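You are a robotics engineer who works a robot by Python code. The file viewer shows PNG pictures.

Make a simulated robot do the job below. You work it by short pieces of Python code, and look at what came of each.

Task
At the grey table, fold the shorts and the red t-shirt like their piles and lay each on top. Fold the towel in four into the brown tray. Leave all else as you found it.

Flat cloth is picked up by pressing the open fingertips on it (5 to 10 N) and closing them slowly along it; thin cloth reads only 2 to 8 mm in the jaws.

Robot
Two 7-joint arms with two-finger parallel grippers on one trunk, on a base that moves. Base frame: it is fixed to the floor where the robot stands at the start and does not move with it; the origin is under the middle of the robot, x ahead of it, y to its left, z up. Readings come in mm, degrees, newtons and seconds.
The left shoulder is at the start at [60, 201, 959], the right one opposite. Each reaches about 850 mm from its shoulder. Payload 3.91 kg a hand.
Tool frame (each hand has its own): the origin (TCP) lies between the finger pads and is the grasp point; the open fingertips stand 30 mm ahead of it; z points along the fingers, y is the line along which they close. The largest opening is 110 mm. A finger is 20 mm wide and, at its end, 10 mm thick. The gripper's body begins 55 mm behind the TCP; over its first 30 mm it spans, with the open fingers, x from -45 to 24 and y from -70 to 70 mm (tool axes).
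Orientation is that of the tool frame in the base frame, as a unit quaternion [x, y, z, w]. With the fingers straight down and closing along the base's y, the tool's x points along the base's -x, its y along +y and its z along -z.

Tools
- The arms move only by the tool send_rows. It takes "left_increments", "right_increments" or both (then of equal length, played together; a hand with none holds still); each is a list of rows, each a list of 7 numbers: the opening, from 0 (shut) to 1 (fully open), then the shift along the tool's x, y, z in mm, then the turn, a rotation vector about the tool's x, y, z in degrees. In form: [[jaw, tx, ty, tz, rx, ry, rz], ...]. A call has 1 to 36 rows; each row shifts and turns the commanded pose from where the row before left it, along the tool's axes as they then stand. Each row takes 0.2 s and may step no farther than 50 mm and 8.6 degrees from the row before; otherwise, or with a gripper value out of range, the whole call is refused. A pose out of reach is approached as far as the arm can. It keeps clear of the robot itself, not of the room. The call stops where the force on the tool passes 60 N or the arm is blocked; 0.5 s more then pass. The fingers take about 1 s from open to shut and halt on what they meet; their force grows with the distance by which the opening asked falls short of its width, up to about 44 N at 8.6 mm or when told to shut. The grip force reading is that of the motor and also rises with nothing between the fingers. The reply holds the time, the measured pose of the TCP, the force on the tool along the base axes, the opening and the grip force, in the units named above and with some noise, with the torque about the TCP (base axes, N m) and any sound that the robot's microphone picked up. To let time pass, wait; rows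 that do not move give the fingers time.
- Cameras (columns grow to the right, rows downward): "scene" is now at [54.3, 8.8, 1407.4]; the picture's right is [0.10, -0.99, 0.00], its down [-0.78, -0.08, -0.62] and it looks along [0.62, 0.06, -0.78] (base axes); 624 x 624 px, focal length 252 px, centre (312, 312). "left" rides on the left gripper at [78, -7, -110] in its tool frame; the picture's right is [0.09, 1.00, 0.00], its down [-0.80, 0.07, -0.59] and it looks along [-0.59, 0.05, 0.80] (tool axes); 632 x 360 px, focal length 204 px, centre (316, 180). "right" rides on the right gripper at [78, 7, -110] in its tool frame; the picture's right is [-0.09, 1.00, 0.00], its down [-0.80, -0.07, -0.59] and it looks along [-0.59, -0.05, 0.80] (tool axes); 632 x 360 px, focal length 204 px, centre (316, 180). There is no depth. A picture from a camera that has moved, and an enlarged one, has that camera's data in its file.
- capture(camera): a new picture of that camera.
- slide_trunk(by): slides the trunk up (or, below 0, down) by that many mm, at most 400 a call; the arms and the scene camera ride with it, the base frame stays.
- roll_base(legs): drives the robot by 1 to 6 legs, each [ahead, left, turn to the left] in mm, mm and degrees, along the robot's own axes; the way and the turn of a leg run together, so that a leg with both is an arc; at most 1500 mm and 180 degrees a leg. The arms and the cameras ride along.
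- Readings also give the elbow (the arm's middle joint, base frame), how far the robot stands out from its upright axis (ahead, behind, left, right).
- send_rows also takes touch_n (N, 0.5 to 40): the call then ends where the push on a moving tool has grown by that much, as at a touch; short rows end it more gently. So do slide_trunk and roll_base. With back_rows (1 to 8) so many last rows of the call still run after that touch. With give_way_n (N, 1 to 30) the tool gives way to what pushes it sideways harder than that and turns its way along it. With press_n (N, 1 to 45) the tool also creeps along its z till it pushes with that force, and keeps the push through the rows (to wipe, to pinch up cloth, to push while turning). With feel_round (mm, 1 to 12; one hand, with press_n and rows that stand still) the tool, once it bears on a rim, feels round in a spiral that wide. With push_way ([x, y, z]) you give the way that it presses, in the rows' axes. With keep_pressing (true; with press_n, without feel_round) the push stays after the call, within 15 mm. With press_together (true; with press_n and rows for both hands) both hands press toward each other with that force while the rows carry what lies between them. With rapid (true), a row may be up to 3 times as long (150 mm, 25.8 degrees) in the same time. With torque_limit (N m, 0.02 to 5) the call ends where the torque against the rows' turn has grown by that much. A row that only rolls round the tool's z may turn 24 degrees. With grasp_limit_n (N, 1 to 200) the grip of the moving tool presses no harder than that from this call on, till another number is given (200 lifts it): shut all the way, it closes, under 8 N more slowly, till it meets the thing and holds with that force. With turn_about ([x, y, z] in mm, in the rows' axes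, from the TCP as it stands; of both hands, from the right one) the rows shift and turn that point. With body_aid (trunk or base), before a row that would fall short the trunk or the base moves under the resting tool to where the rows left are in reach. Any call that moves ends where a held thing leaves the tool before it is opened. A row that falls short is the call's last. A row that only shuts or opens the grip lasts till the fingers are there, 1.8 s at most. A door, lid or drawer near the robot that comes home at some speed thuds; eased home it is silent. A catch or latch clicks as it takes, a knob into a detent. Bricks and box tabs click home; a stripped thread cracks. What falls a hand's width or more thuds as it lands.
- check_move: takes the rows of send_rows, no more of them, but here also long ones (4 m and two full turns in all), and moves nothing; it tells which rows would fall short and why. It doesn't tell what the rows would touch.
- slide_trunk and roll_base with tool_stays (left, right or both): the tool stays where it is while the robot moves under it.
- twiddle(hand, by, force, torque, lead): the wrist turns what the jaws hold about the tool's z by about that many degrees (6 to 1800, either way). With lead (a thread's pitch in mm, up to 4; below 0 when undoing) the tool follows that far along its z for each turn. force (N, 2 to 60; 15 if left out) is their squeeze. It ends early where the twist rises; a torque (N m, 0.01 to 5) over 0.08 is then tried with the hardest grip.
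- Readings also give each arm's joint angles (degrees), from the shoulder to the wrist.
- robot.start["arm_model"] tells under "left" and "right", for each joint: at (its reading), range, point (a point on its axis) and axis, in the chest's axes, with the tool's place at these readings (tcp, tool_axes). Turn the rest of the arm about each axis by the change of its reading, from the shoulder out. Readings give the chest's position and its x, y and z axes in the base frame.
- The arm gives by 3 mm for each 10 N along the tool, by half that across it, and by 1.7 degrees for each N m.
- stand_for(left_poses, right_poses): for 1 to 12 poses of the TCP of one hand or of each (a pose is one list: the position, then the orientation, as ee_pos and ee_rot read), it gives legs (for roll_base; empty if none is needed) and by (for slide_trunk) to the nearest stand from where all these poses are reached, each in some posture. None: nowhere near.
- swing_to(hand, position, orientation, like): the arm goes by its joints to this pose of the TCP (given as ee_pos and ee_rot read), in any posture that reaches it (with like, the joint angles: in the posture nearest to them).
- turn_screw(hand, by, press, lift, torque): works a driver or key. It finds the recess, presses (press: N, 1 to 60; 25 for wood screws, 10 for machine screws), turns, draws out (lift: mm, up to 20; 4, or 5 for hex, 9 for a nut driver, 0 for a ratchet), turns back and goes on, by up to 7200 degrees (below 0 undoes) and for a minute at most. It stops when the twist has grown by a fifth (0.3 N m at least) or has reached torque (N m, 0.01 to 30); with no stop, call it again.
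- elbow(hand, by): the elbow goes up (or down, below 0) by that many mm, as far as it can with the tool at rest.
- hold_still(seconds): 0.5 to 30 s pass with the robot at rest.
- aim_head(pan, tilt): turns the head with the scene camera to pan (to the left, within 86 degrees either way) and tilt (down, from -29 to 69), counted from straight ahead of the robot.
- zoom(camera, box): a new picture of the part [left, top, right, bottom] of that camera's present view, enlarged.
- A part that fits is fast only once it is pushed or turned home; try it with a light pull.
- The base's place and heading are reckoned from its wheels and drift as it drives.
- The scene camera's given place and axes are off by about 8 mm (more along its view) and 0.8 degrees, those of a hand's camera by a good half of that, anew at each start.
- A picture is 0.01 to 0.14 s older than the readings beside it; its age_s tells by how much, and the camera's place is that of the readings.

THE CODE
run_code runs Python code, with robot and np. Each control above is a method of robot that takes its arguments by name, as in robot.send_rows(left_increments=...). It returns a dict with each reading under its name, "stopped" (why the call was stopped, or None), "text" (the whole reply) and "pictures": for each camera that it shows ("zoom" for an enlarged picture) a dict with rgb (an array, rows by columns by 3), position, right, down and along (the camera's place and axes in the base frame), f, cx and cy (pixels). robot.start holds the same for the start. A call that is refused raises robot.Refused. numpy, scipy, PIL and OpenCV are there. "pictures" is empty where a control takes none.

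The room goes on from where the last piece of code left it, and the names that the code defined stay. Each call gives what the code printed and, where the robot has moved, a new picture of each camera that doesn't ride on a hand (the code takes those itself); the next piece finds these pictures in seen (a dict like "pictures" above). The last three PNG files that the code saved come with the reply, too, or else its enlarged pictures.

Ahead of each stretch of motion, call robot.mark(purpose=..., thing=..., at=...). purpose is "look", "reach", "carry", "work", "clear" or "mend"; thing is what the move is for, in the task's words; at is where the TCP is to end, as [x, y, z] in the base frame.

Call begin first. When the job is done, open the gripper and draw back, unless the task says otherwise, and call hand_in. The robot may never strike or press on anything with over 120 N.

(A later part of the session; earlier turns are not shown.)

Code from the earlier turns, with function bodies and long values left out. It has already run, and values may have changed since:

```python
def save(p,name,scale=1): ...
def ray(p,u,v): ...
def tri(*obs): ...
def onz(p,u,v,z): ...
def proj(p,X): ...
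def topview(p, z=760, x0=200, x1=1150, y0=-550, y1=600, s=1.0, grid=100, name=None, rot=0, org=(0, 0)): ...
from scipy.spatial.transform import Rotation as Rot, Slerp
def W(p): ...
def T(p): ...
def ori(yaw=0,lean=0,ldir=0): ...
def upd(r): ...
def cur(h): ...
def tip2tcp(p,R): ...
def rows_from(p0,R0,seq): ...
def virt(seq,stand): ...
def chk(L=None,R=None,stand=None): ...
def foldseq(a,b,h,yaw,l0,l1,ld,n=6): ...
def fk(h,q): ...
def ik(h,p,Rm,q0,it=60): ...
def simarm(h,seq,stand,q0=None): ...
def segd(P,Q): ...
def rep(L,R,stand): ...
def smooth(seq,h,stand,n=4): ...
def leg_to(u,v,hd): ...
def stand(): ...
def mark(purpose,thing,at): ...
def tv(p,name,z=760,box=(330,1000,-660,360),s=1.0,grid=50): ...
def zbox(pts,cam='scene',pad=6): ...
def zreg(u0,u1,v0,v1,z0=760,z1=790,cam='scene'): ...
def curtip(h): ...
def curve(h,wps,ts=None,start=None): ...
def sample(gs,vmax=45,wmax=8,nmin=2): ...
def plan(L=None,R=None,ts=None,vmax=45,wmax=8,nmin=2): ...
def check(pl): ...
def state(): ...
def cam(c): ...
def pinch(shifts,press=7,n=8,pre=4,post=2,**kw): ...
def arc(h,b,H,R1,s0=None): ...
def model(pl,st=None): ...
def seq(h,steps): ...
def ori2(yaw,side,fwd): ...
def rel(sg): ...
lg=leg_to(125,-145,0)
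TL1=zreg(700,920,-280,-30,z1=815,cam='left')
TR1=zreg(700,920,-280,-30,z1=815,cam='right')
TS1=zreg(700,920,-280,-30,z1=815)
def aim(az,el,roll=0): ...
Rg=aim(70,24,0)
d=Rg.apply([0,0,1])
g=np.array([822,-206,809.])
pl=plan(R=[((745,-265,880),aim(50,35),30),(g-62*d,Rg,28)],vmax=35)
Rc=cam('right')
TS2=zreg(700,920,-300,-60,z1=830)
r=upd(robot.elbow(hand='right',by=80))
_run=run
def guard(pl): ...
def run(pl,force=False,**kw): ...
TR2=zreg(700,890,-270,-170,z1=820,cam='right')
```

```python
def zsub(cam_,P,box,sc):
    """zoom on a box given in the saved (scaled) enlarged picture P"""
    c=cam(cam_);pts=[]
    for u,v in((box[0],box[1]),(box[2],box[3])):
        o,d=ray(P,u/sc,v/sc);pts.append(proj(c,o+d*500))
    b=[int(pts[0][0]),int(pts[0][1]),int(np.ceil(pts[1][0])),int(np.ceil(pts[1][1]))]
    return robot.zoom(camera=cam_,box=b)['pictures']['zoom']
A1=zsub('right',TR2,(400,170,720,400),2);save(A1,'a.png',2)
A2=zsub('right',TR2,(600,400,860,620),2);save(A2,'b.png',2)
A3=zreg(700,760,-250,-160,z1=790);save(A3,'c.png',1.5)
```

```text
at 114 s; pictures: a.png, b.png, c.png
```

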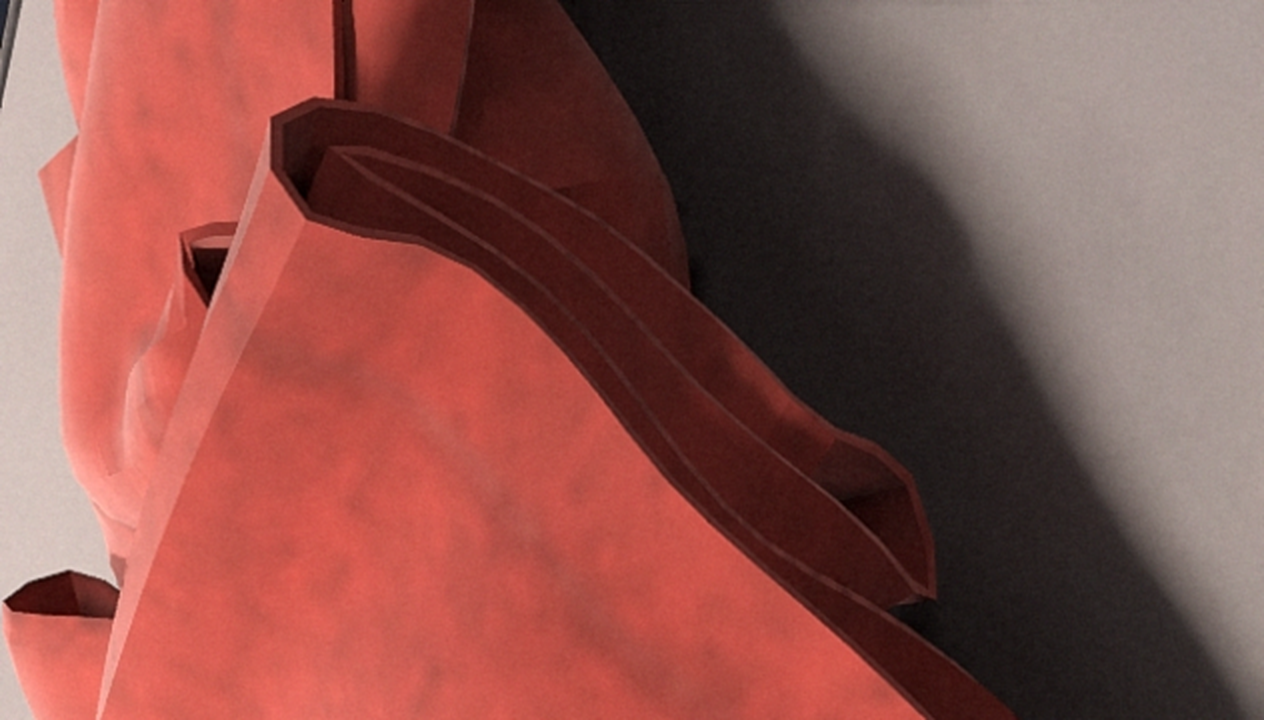

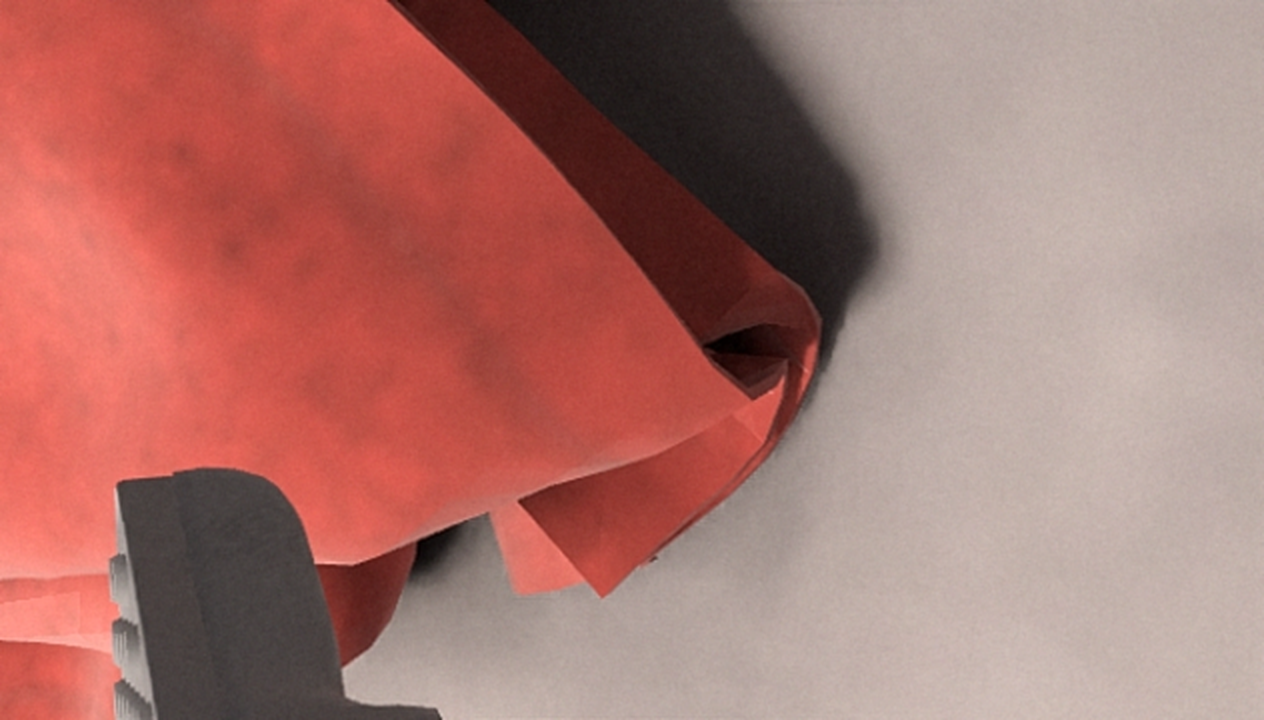

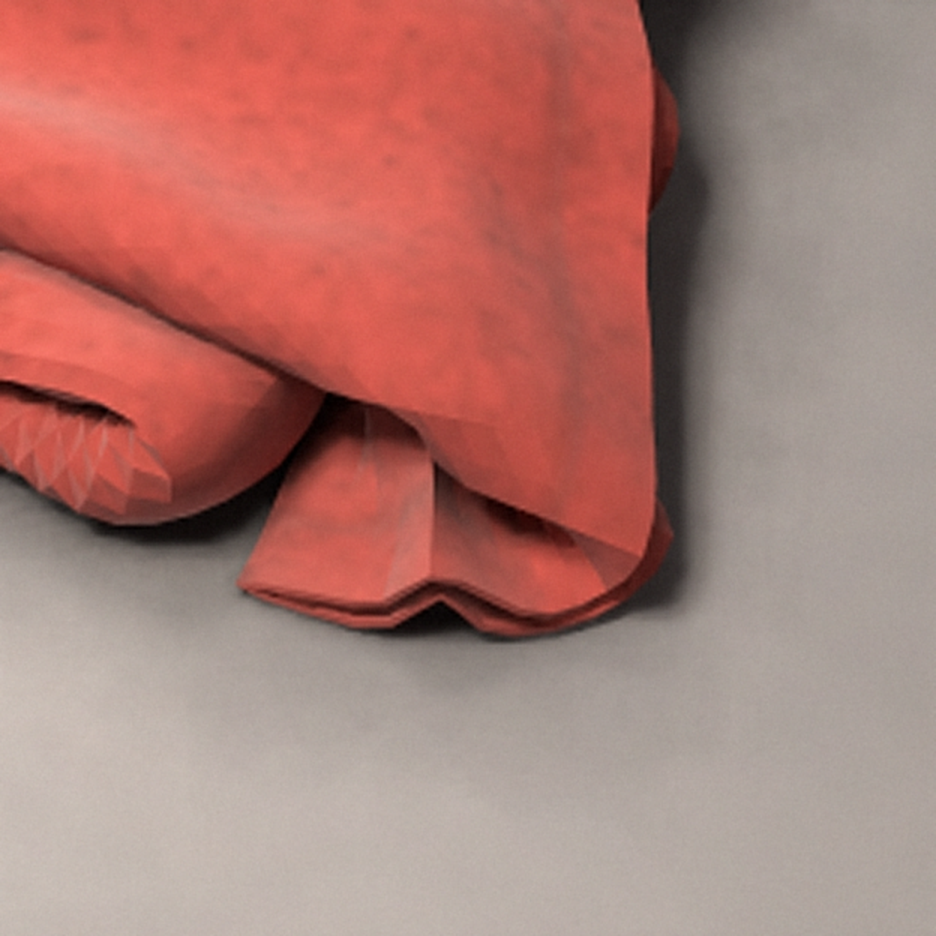

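```python
x,e=tri((A3,238/1.5,585/1.5),(TR1,1012/2,200/2));print('C1',T(x),e,T(onz(A3,238/1.5,585/1.5,763)))
x,e=tri((A3,437/1.5,580/1.5),(TR1,1004/2,108/2));print('ridge',T(x),e)
RLe=ori2(0,0,35)
for Rw,pw in[(ori2(60,15,20),(600,-340,950)),(ori2(30,10,20),(600,-340,950)),(ori2(0,10,20),(580,-330,950))]:
    pl=plan(L=[((680,-120,860),ori2(25,-5,35),34),((712,-190,800),RLe,34)],R=[((650,-310,935),Slerp([0,1],Rot.concatenate([curtip('right')[1],Rw]))(.6),40),(pw,Rw,40)],ts=[.65,1],vmax=35)
    print(len(pl['left']),check(pl));o=model(pl);print([int(x[2][1,1]) for x in o['right']])
```

```text
C1 [ 718.9 -171.2  759.6] [0.6, 0.6] [ 715.4 -171.2  763. ]
ridge [ 709.3 -198.3  776.2] [1.1, 1.1]
13 every row is in reach
left ikerr 0 min elbow v -103 min wrist v -190 q end [-52.3  60.  -32.2  87.9 -24.3  19.9  54.9]
right ikerr 0 min elbow v -500 min wrist v -401 q end [-23.2  10.5 -22.9 103.6  -0.4  47.6 -64.7]
[-500, -488, -476, -466, -456, -449, -443, -440, -437, -435, -435, -436, -437]
14 every row is in reach
left ikerr 0 min elbow v -103 min wrist v -190 q end [-52.3  60.  -32.2  87.9 -24.3  19.8  54.9]
right ikerr 0 min elbow v -500 min wrist v -391 q end [-46.2  13.6 -46.4 103.9   0.3  47.2 -33.3]
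[-499, -486, -471, -456, -442, -430, -421, -414, -410, -407, -405, -404, -404, -404]
18 every row is in reach
left ikerr 0 min elbow v -104 min wrist v -190 q end [-52.4  60.1 -32.3  87.9 -24.1  19.8  54.7]
right ikerr 0 min elbow v -502 min wrist v -392 q end [-66.9  16.2 -68.8 107.8   7.9  46.7  -8.4]
[-502, -492, -481, -468, -454, -441, -427, -416, -406, -397, -391, -385, -380, -377, -375, -374, -374, -375]
at 114 s; pictures: scene
```

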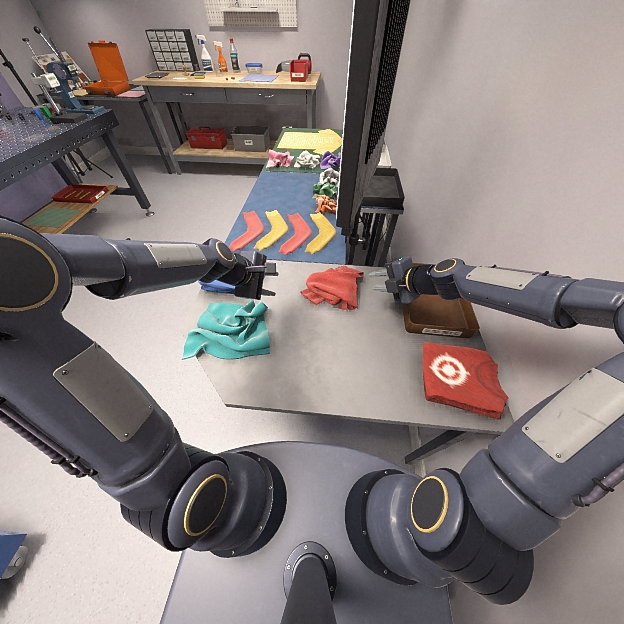

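```python
RLe=ori2(0,0,32);Rw=ori2(30,10,20);pw=(600,-350,950)
pl=plan(L=[((680,-120,860),ori2(25,-5,35),34),((714,-190,795),RLe,34)],R=[((650,-315,935),Slerp([0,1],Rot.concatenate([curtip('right')[1],Rw]))(.6),40),(pw,Rw,40)],ts=[.65,1],vmax=35)
mark('reach','the red t-shirt',(698,-190,820))
run(pl)
Lc=cam('left');save(Lc,'a.png',2);tv(Lc,'b.png',z=764,box=(660,800,-260,-120),s=5,grid=10)
```

```text
["left joints allow a turn about the tool's z of: [250.0, -180.0]", "right joints allow a turn about the tool's z of: [250.0, -140.0]", 'stops so far: 1']
left tip [ 713.7 -189.7  794.9] dir [0.53, -0.0, -0.85] w 33.6 gf 0.0 F [ 0.9  0.1 -0.1] elbow [ 371.6  -90.2 1198. ] q [-49.6, 59.2, -29.2, 86.2, -22.6, 23.1, 51.5]
right tip [ 600.9 -350.5  949. ] dir [0.34, 0.18, -0.92] w 40.6 gf 0.1 F [0.2 0.2 0.2] elbow [ 231.9 -421.  1285. ] q [-37.5, 11.0, -37.5, 104.1, -3.1, 47.5, -32.3]
t 117.9 stand [121.6, -143.6, -0.2, 0.7]
at 118 s; pictures: scene, a.png, b.png
```

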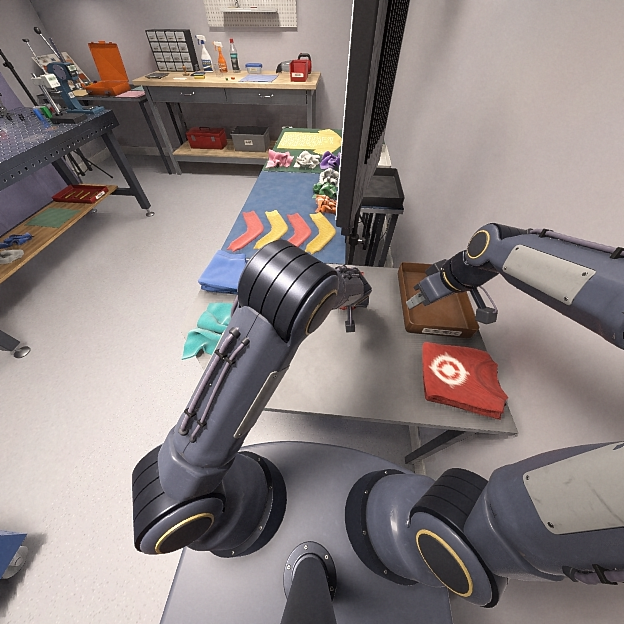

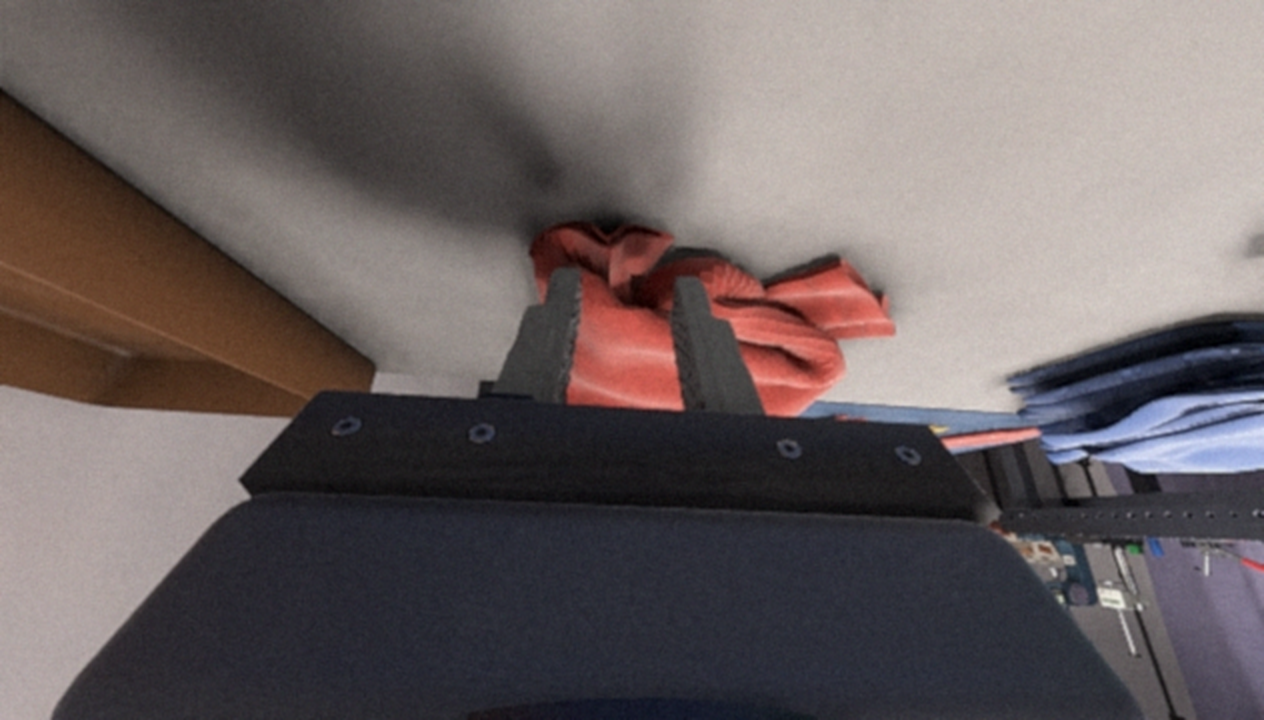

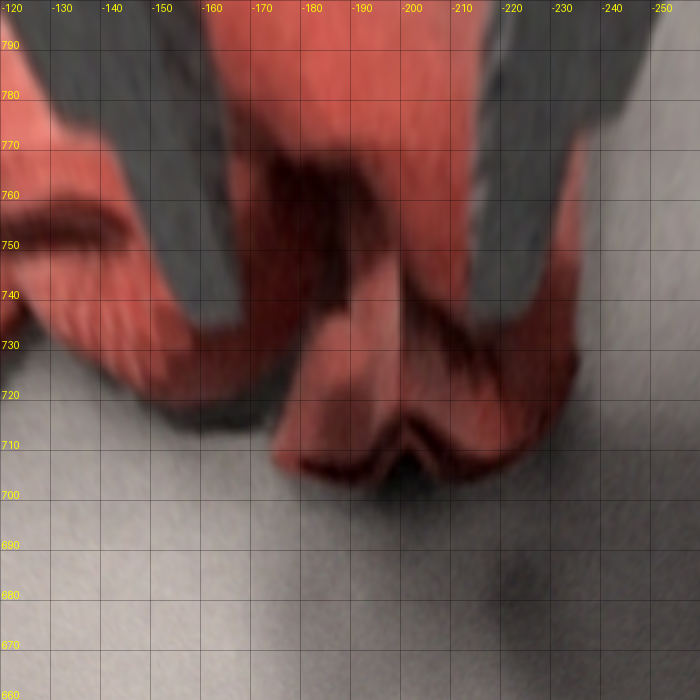

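```python
mark('reach','the red t-shirt',(708,-198,793))
r=run(plan(L=[((718,-198,782),RLe,31),((724,-198,772),RLe,31),((724,-198,760),RLe,31)],vmax=5),touch_n=4,quiet=True)
mark('work','the red t-shirt',(708,-198,793))
r=pinch({'left':(0,0,0)},press=6,n=6,pre=2,post=3)
Lc=zreg(690,760,-250,-150,cam='left');save(Lc,'a.png',2)
save(zreg(690,860,-260,-100,cam='right'),'b.png',2)
```

```text
STOPPED stopped in row 10 (left hand): the force on the tool changed by as much as was asked; the commanded pose now lies on the row's line, as far along as the tool got
["left joints allow a turn about the tool's z of: [250.0, -180.0]", 'stops so far: 1', "stopped in row 10 (left hand): the force on the tool changed by as much as was asked; the commanded pose now lies on the row's line, as far along as the tool got"]
["left joints allow a turn about the tool's z of: [250.0, -180.0]", 'stops so far: 1']
left tip [ 726.8 -198.6  768.3] dir [0.54, -0.0, -0.84] w 3.5 gf 44.0 F [0.6 0.3 8.4] elbow [ 384.4 -106.9 1175. ] q [-48.6, 64.5, -29.7, 82.8, -22.2, 21.1, 52.6]
right tip [ 600.7 -350.5  949.1] dir [0.34, 0.18, -0.92] w 40.6 gf 0.0 F [0.4 0.1 0.1] elbow [ 232.3 -420.1 1285. ] q [-37.4, 11.1, -37.5, 104.1, -3.0, 47.5, -32.3]
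t 122.9 stand [121.6, -143.6, -0.2, 0.7]
at 123 s; pictures: scene, a.png, b.png
```

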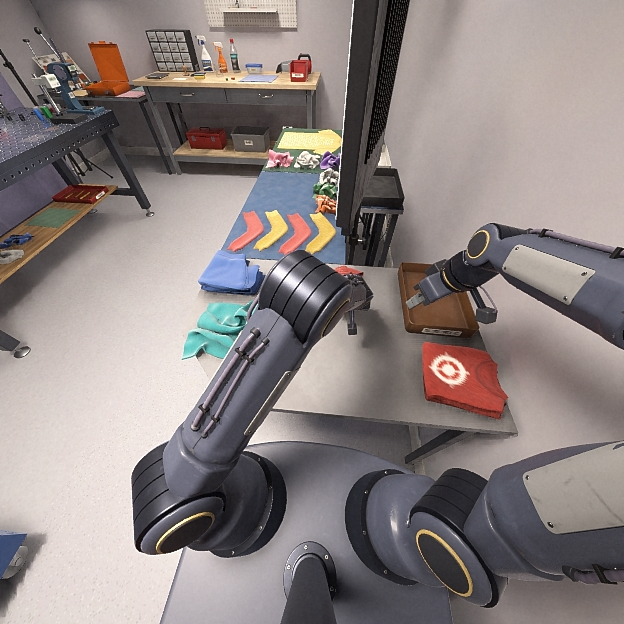

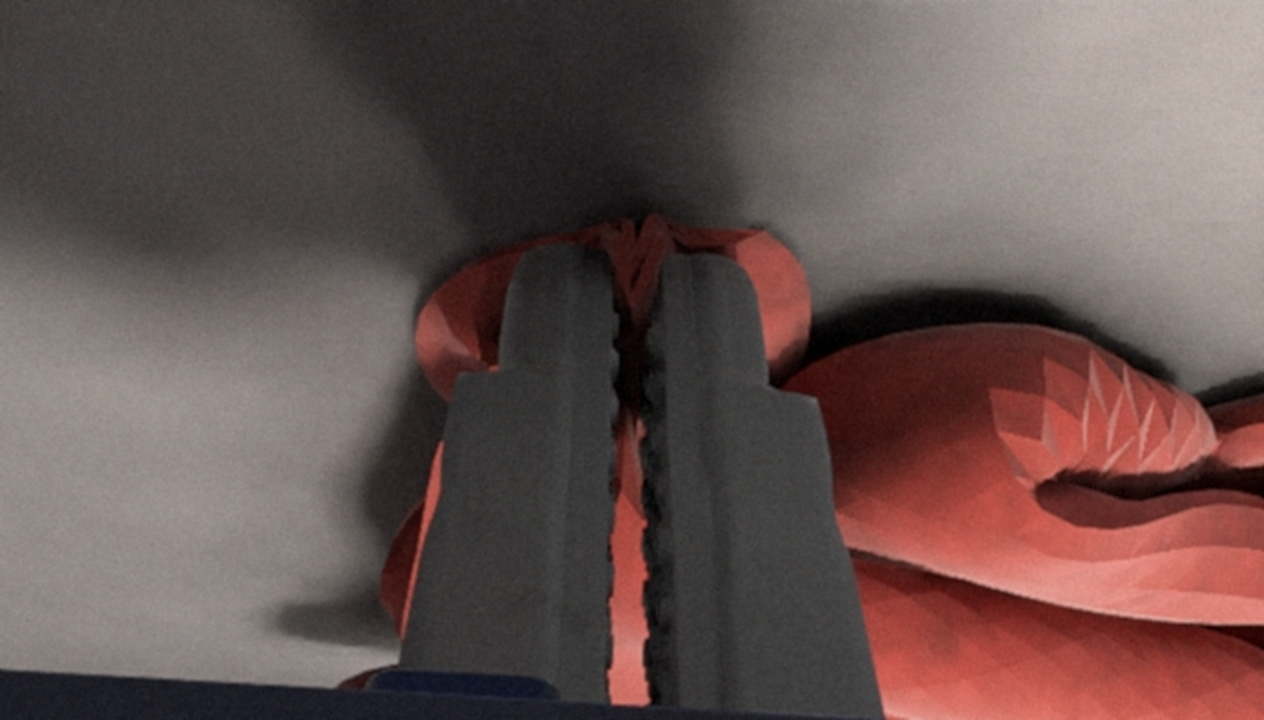

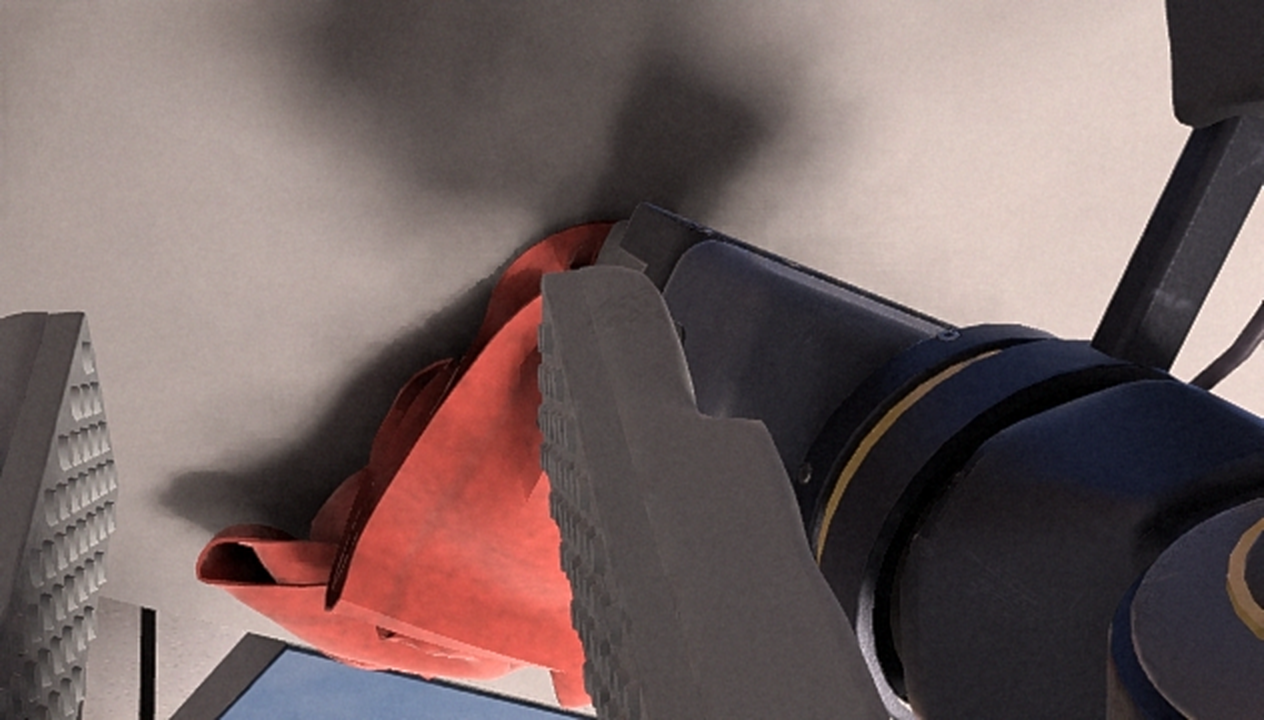

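```python
pl=plan(L=[((690,-195,795),RLe,0),((590,-160,900),ori2(0,-10,25),0),((545,-100,1130),ori2(0,-38,15),0)],vmax=35)
print(len(pl['left']),check(pl));model(pl)
mark('carry','the red t-shirt',(539,-82,1153))
run(pl)
Sa=zreg(480,760,-300,20,z0=760,z1=1140);save(Sa,'a.png',1.5)
Rc=cam('right');save(Rc,'b.png',2);Lc=cam('left');save(Lc,'c.png',1.5)
```

```text
14 every row is in reach
left ikerr 0 min elbow v -106 min wrist v -197 q end [-33.4   5.4 -12.2  87.1  14.8  69.9  11.3]
["left joints allow a turn about the tool's z of: [180.0, -160.0]", 'stops so far: 1']
left tip [ 548.8  -99.5 1129.4] dir [0.2, -0.62, -0.76] w 3.2 gf 44.4 F [ 0.8  0.  -0.4] elbow [ 210.5  157.3 1282. ] q [-33.9, 5.4, -12.6, 86.9, 14.8, 70.2, 12.0]
right tip [ 601.  -349.8  949.2] dir [0.34, 0.18, -0.92] w 40.6 gf 0.0 F [ 0.3 -0.   0.5] elbow [ 233.2 -420.4 1285. ] q [-37.4, 11.1, -37.5, 104.1, -3.0, 47.5, -32.3]
t 126.3 stand [121.6, -143.6, -0.2, 0.7]
at 129 s; pictures: scene, a.png, b.png, c.png
```

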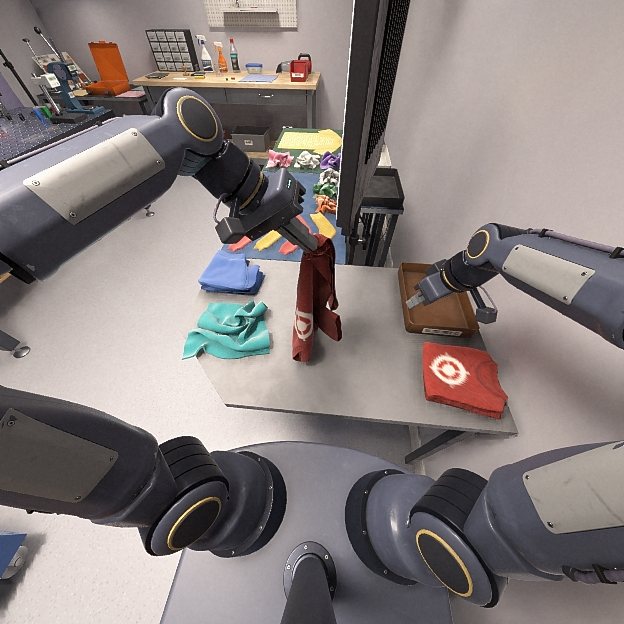

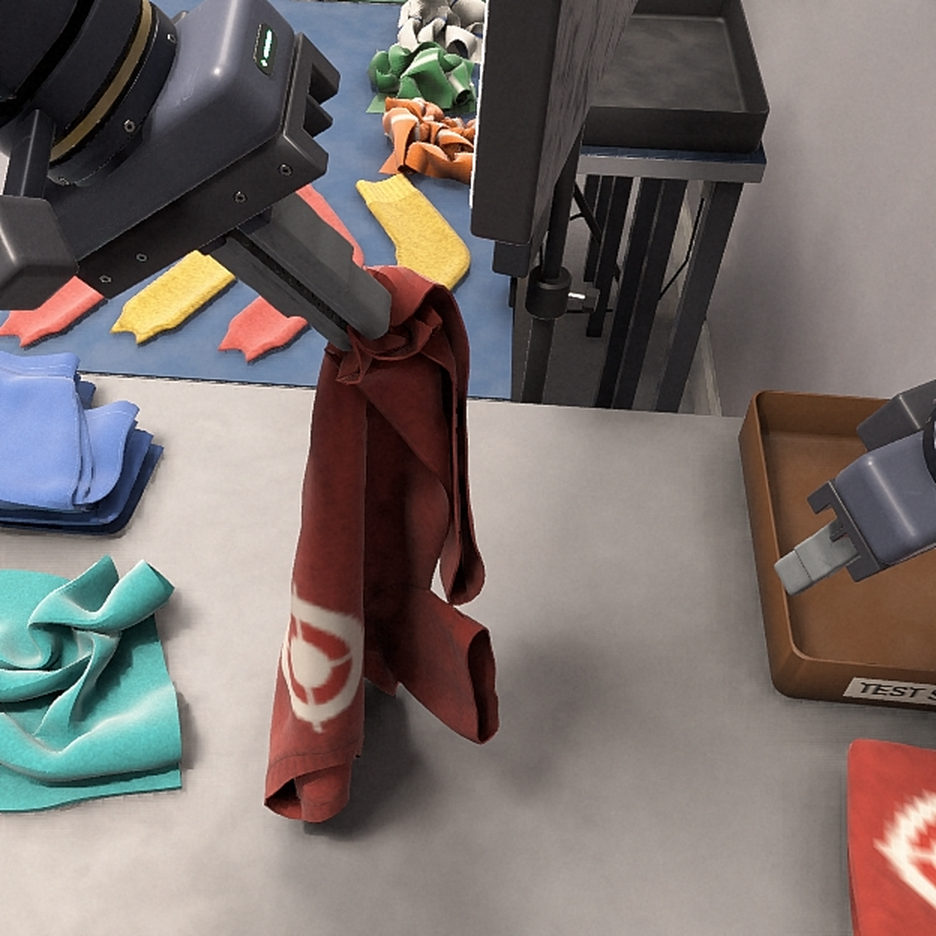

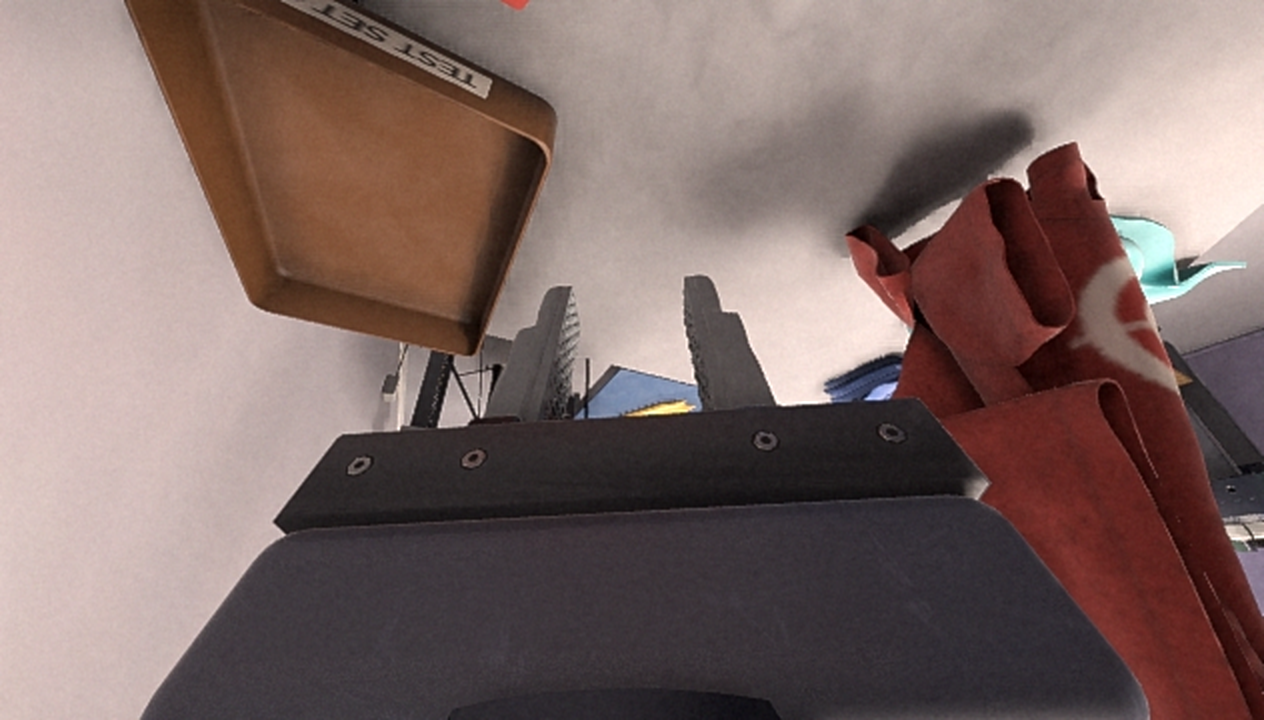

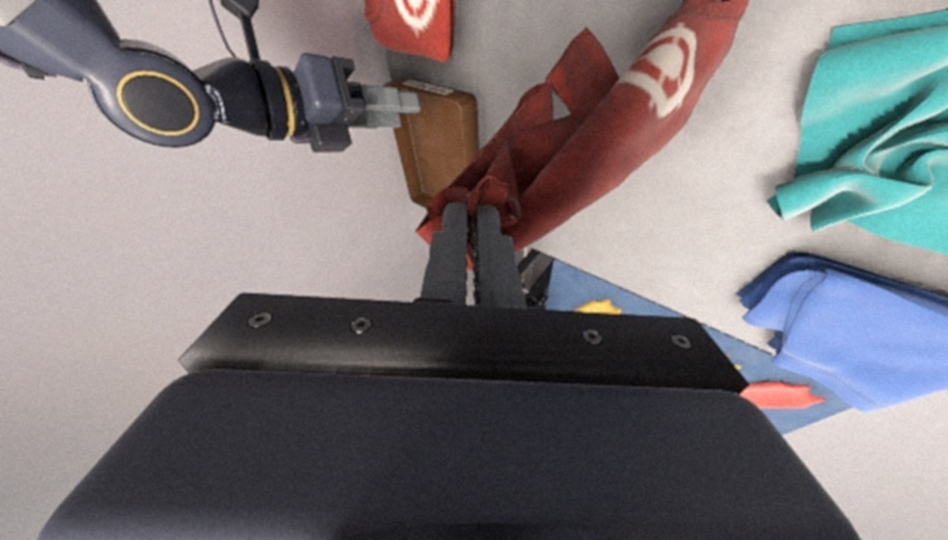

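```python
x,e=tri((Sa,458/1.5,603/1.5),(Rc,1105/2,382/2),(Lc,545/1.5,84/1.5));C2=T(x);print(C2,e)
B1=zsub('scene',Sa,(300,240,580,660),1.5);save(B1,'a.png',1.6)
B2=robot.zoom(camera='right',box=[440,170,632,360])['pictures']['zoom'];save(B2,'b.png',2)
B3=robot.zoom(camera='left',box=[260,0,440,180])['pictures']['zoom'];save(B3,'c.png',2)
```

```text
[ 534.2 -150.2  966.7] [2.3, 2.1, 3.2]
at 130 s; pictures: a.png, b.png, c.png
```

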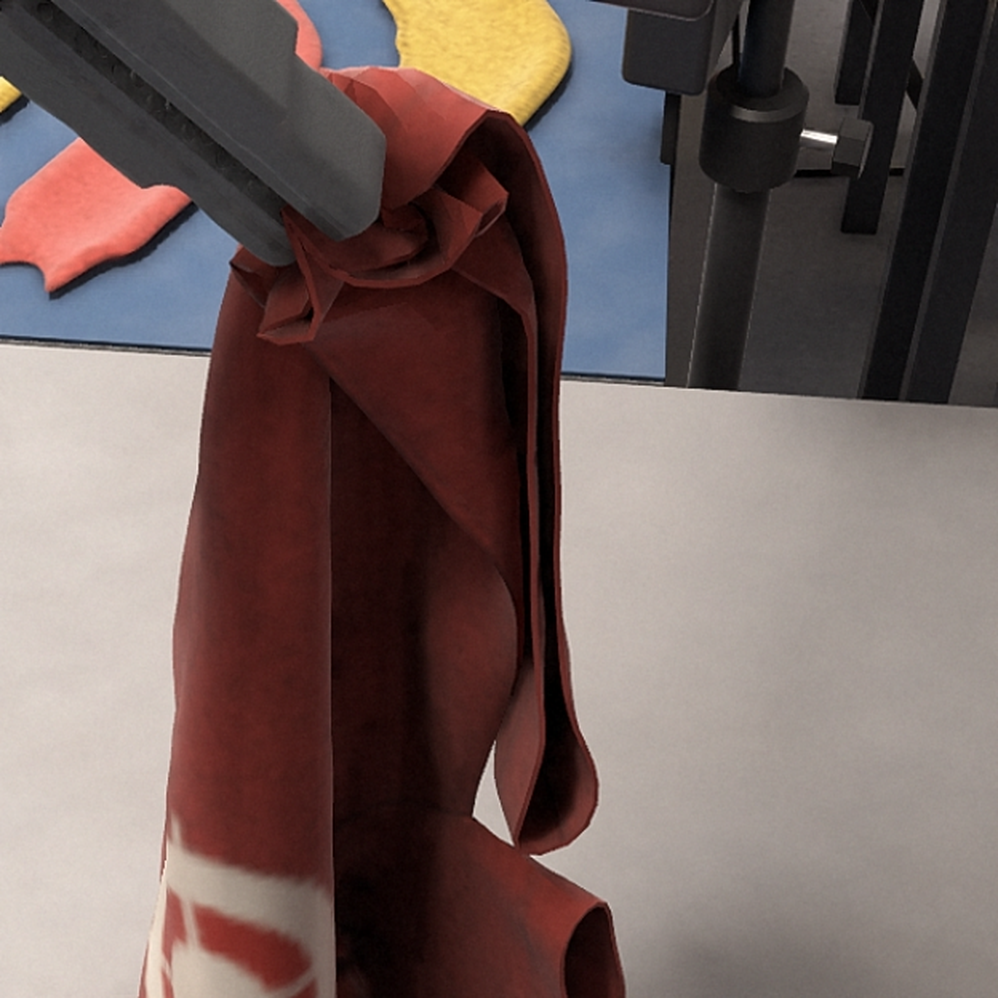

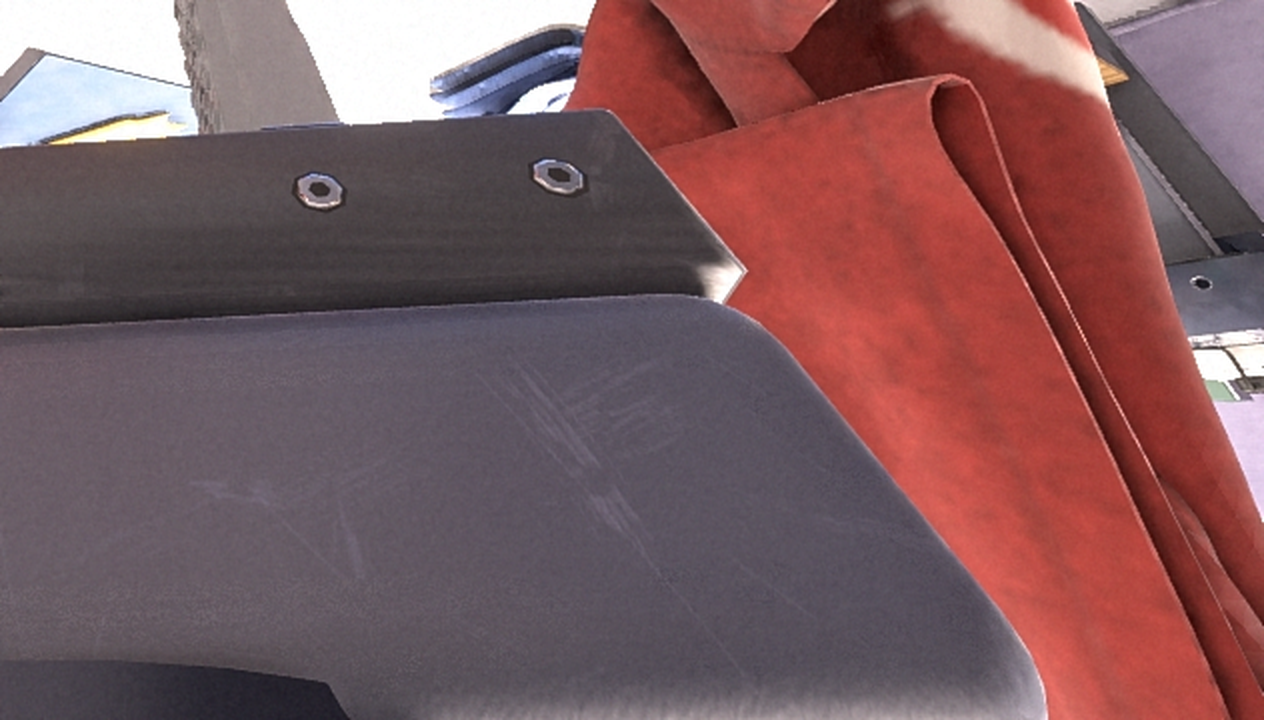

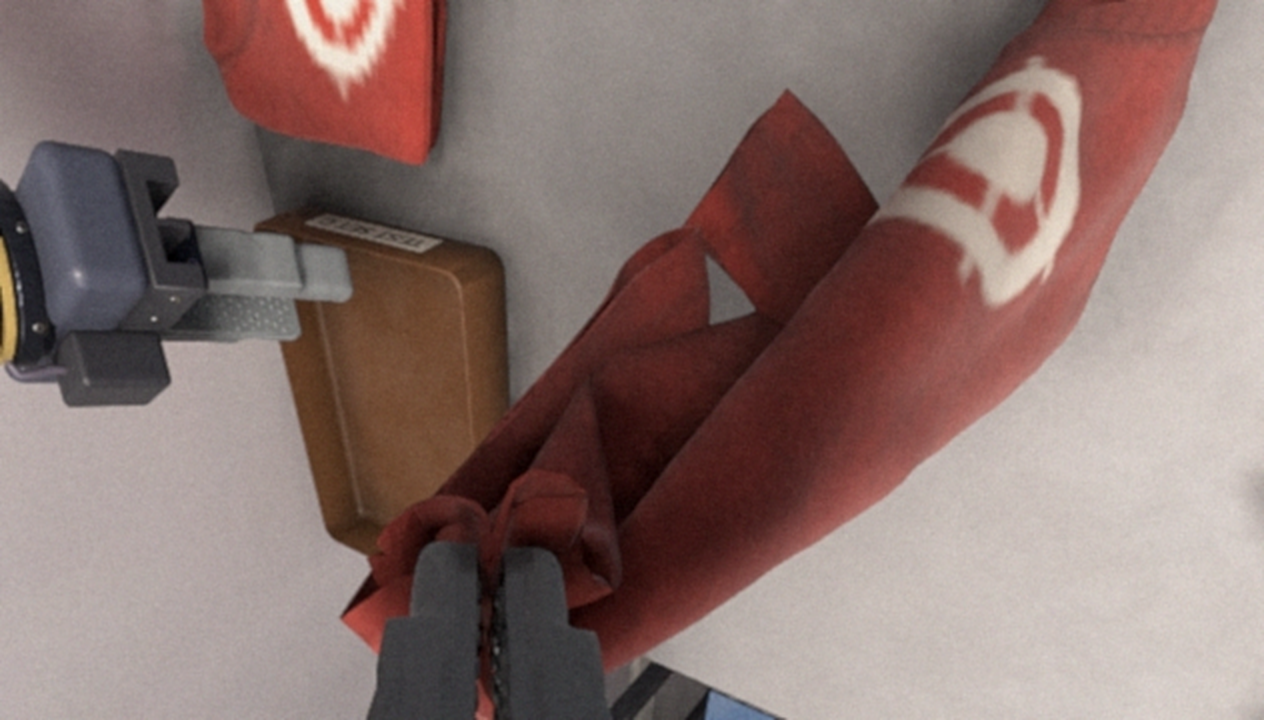

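```python
RLf=curtip('left')[1];RRf=ori2(0,0,55)
pl=plan(L=[((600,-100,1135),RLf,0),((650,-100,1140),RLf,0)],R=[((555,-270,1000),ori2(12,5,42),44),((590,-152,1022),RRf,44)],ts=[.5,1],vmax=24)
print(len(pl['left']),check(pl));model(pl)
mark('reach','the red t-shirt',(565,-152,1039))
run(pl)
Rc=cam('right');save(Rc,'b.png',2);Lc=cam('left');save(Lc,'c.png',2)
```

```text
12 every row is in reach
left ikerr 0 min elbow v 107 min wrist v 45 q end [-26.4  23.5 -14.3  62.8  21.2  78.6   5.9]
right ikerr 0 min elbow v -480 min wrist v -386 q end [-65.   17.5 -18.8 114.6 -74.7  44.4  93. ]
["left joints allow a turn about the tool's z of: [190.0, -180.0]", "right joints allow a turn about the tool's z of: [80.0, -260.0]", 'stops so far: 1']
left tip [ 648.9 -100.8 1139.4] dir [0.2, -0.62, -0.76] w 3.2 gf 44.2 F [ 0.7 -0.1 -0.3] elbow [ 299.7  110.7 1273. ] q [-26.6, 22.4, -13.4, 64.2, 20.2, 77.8, 6.7]
right tip [ 589.6 -152.9 1022.2] dir [0.82, 0.0, -0.57] w 43.8 gf 0.1 F [ 0.3 -0.   0.8] elbow [ 226.2 -378.  1293. ] q [-61.6, 16.1, -14.2, 115.5, -76.2, 46.1, 94.0]
t 133.9 stand [121.6, -143.6, -0.2, 0.7]
at 135 s; pictures: scene, b.png, c.png
```

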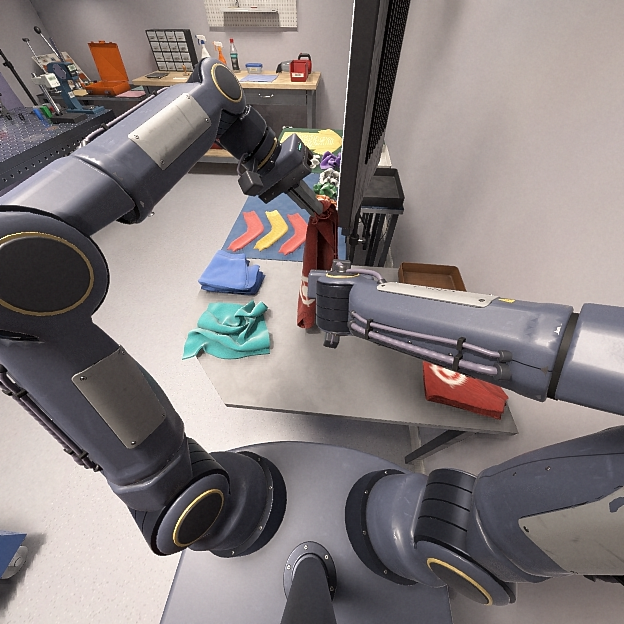

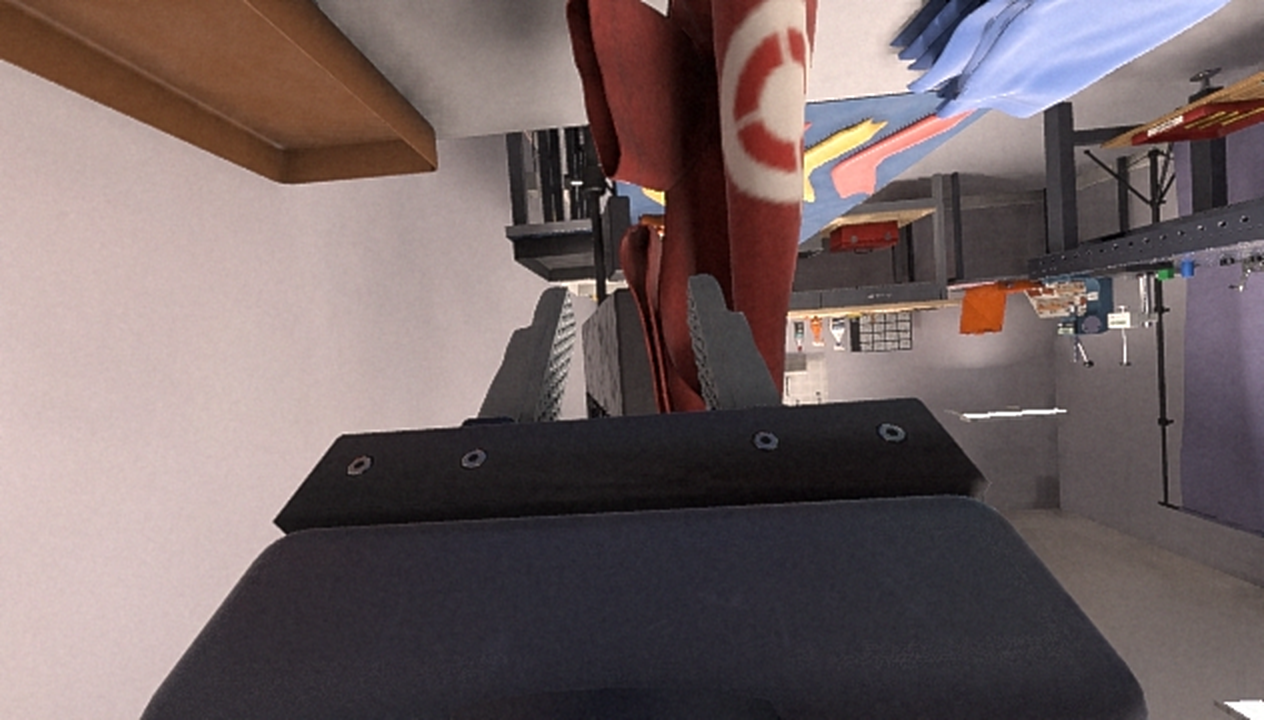

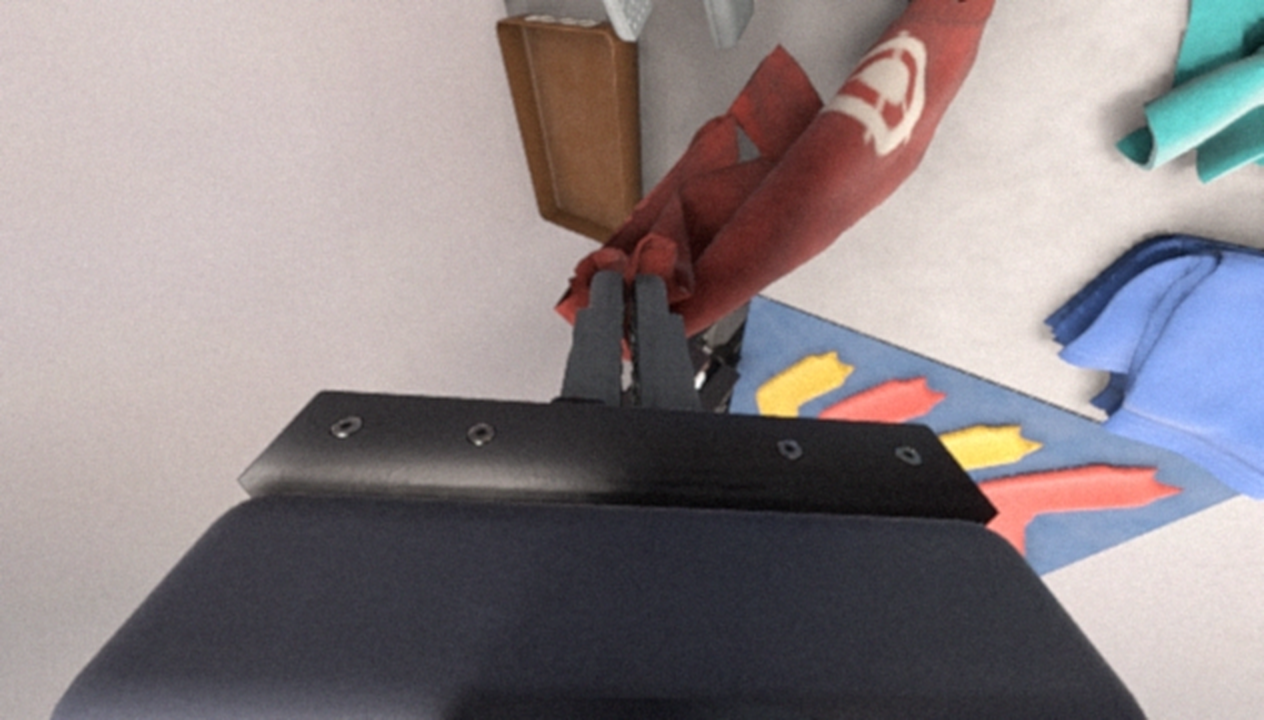

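```python
x,e=tri((Rc,641/2,226/2),(Lc,727/2,115/2));C2=T(x);print(C2,e)
assert np.linalg.norm(C2-[635,-151,977])<20
g=C2+[27,1,8]
mark('reach','the red t-shirt',tip2tcp(g,RRf))
run(plan(R=[(g+[-35,0,16],RRf,40),(g,RRf,36)],vmax=14),quiet=True)
save(cam('right'),'a.png',1.5)
mark('work','the red t-shirt',tip2tcp(g,RRf))
run({'right':seq('right',[((0,0,0),None,18),((0,0,0),None,0)])})
save(cam('right'),'b.png',1.5);save(cam('left'),'c.png',1.5)
```

```text
[ 633.  -149.9  978.9] [1.4, 1.4]
["right joints allow a turn about the tool's z of: [150.0, -270.0]", 'stops so far: 1']
["right joints allow a turn about the tool's z of: [150.0, -270.0]", 'stops so far: 1']
left tip [ 649.  -100.6 1139.4] dir [0.2, -0.62, -0.76] w 3.2 gf 44.2 F [ 0.7 -0.1 -0.3] elbow [ 298.8  111.1 1273. ] q [-26.6, 22.4, -13.4, 64.1, 20.2, 77.9, 6.7]
right tip [ 660.1 -148.8  986.5] dir [0.82, -0.0, -0.58] w 2.6 gf 34.4 F [0.2 0.2 0.7] elbow [ 269.2 -328.2 1285. ] q [-55.5, 27.2, -19.2, 108.1, -80.4, 35.4, 95.9]
t 139.4 stand [121.6, -143.6, -0.2, 0.4]
at 140 s; pictures: scene, a.png, b.png, c.png
```

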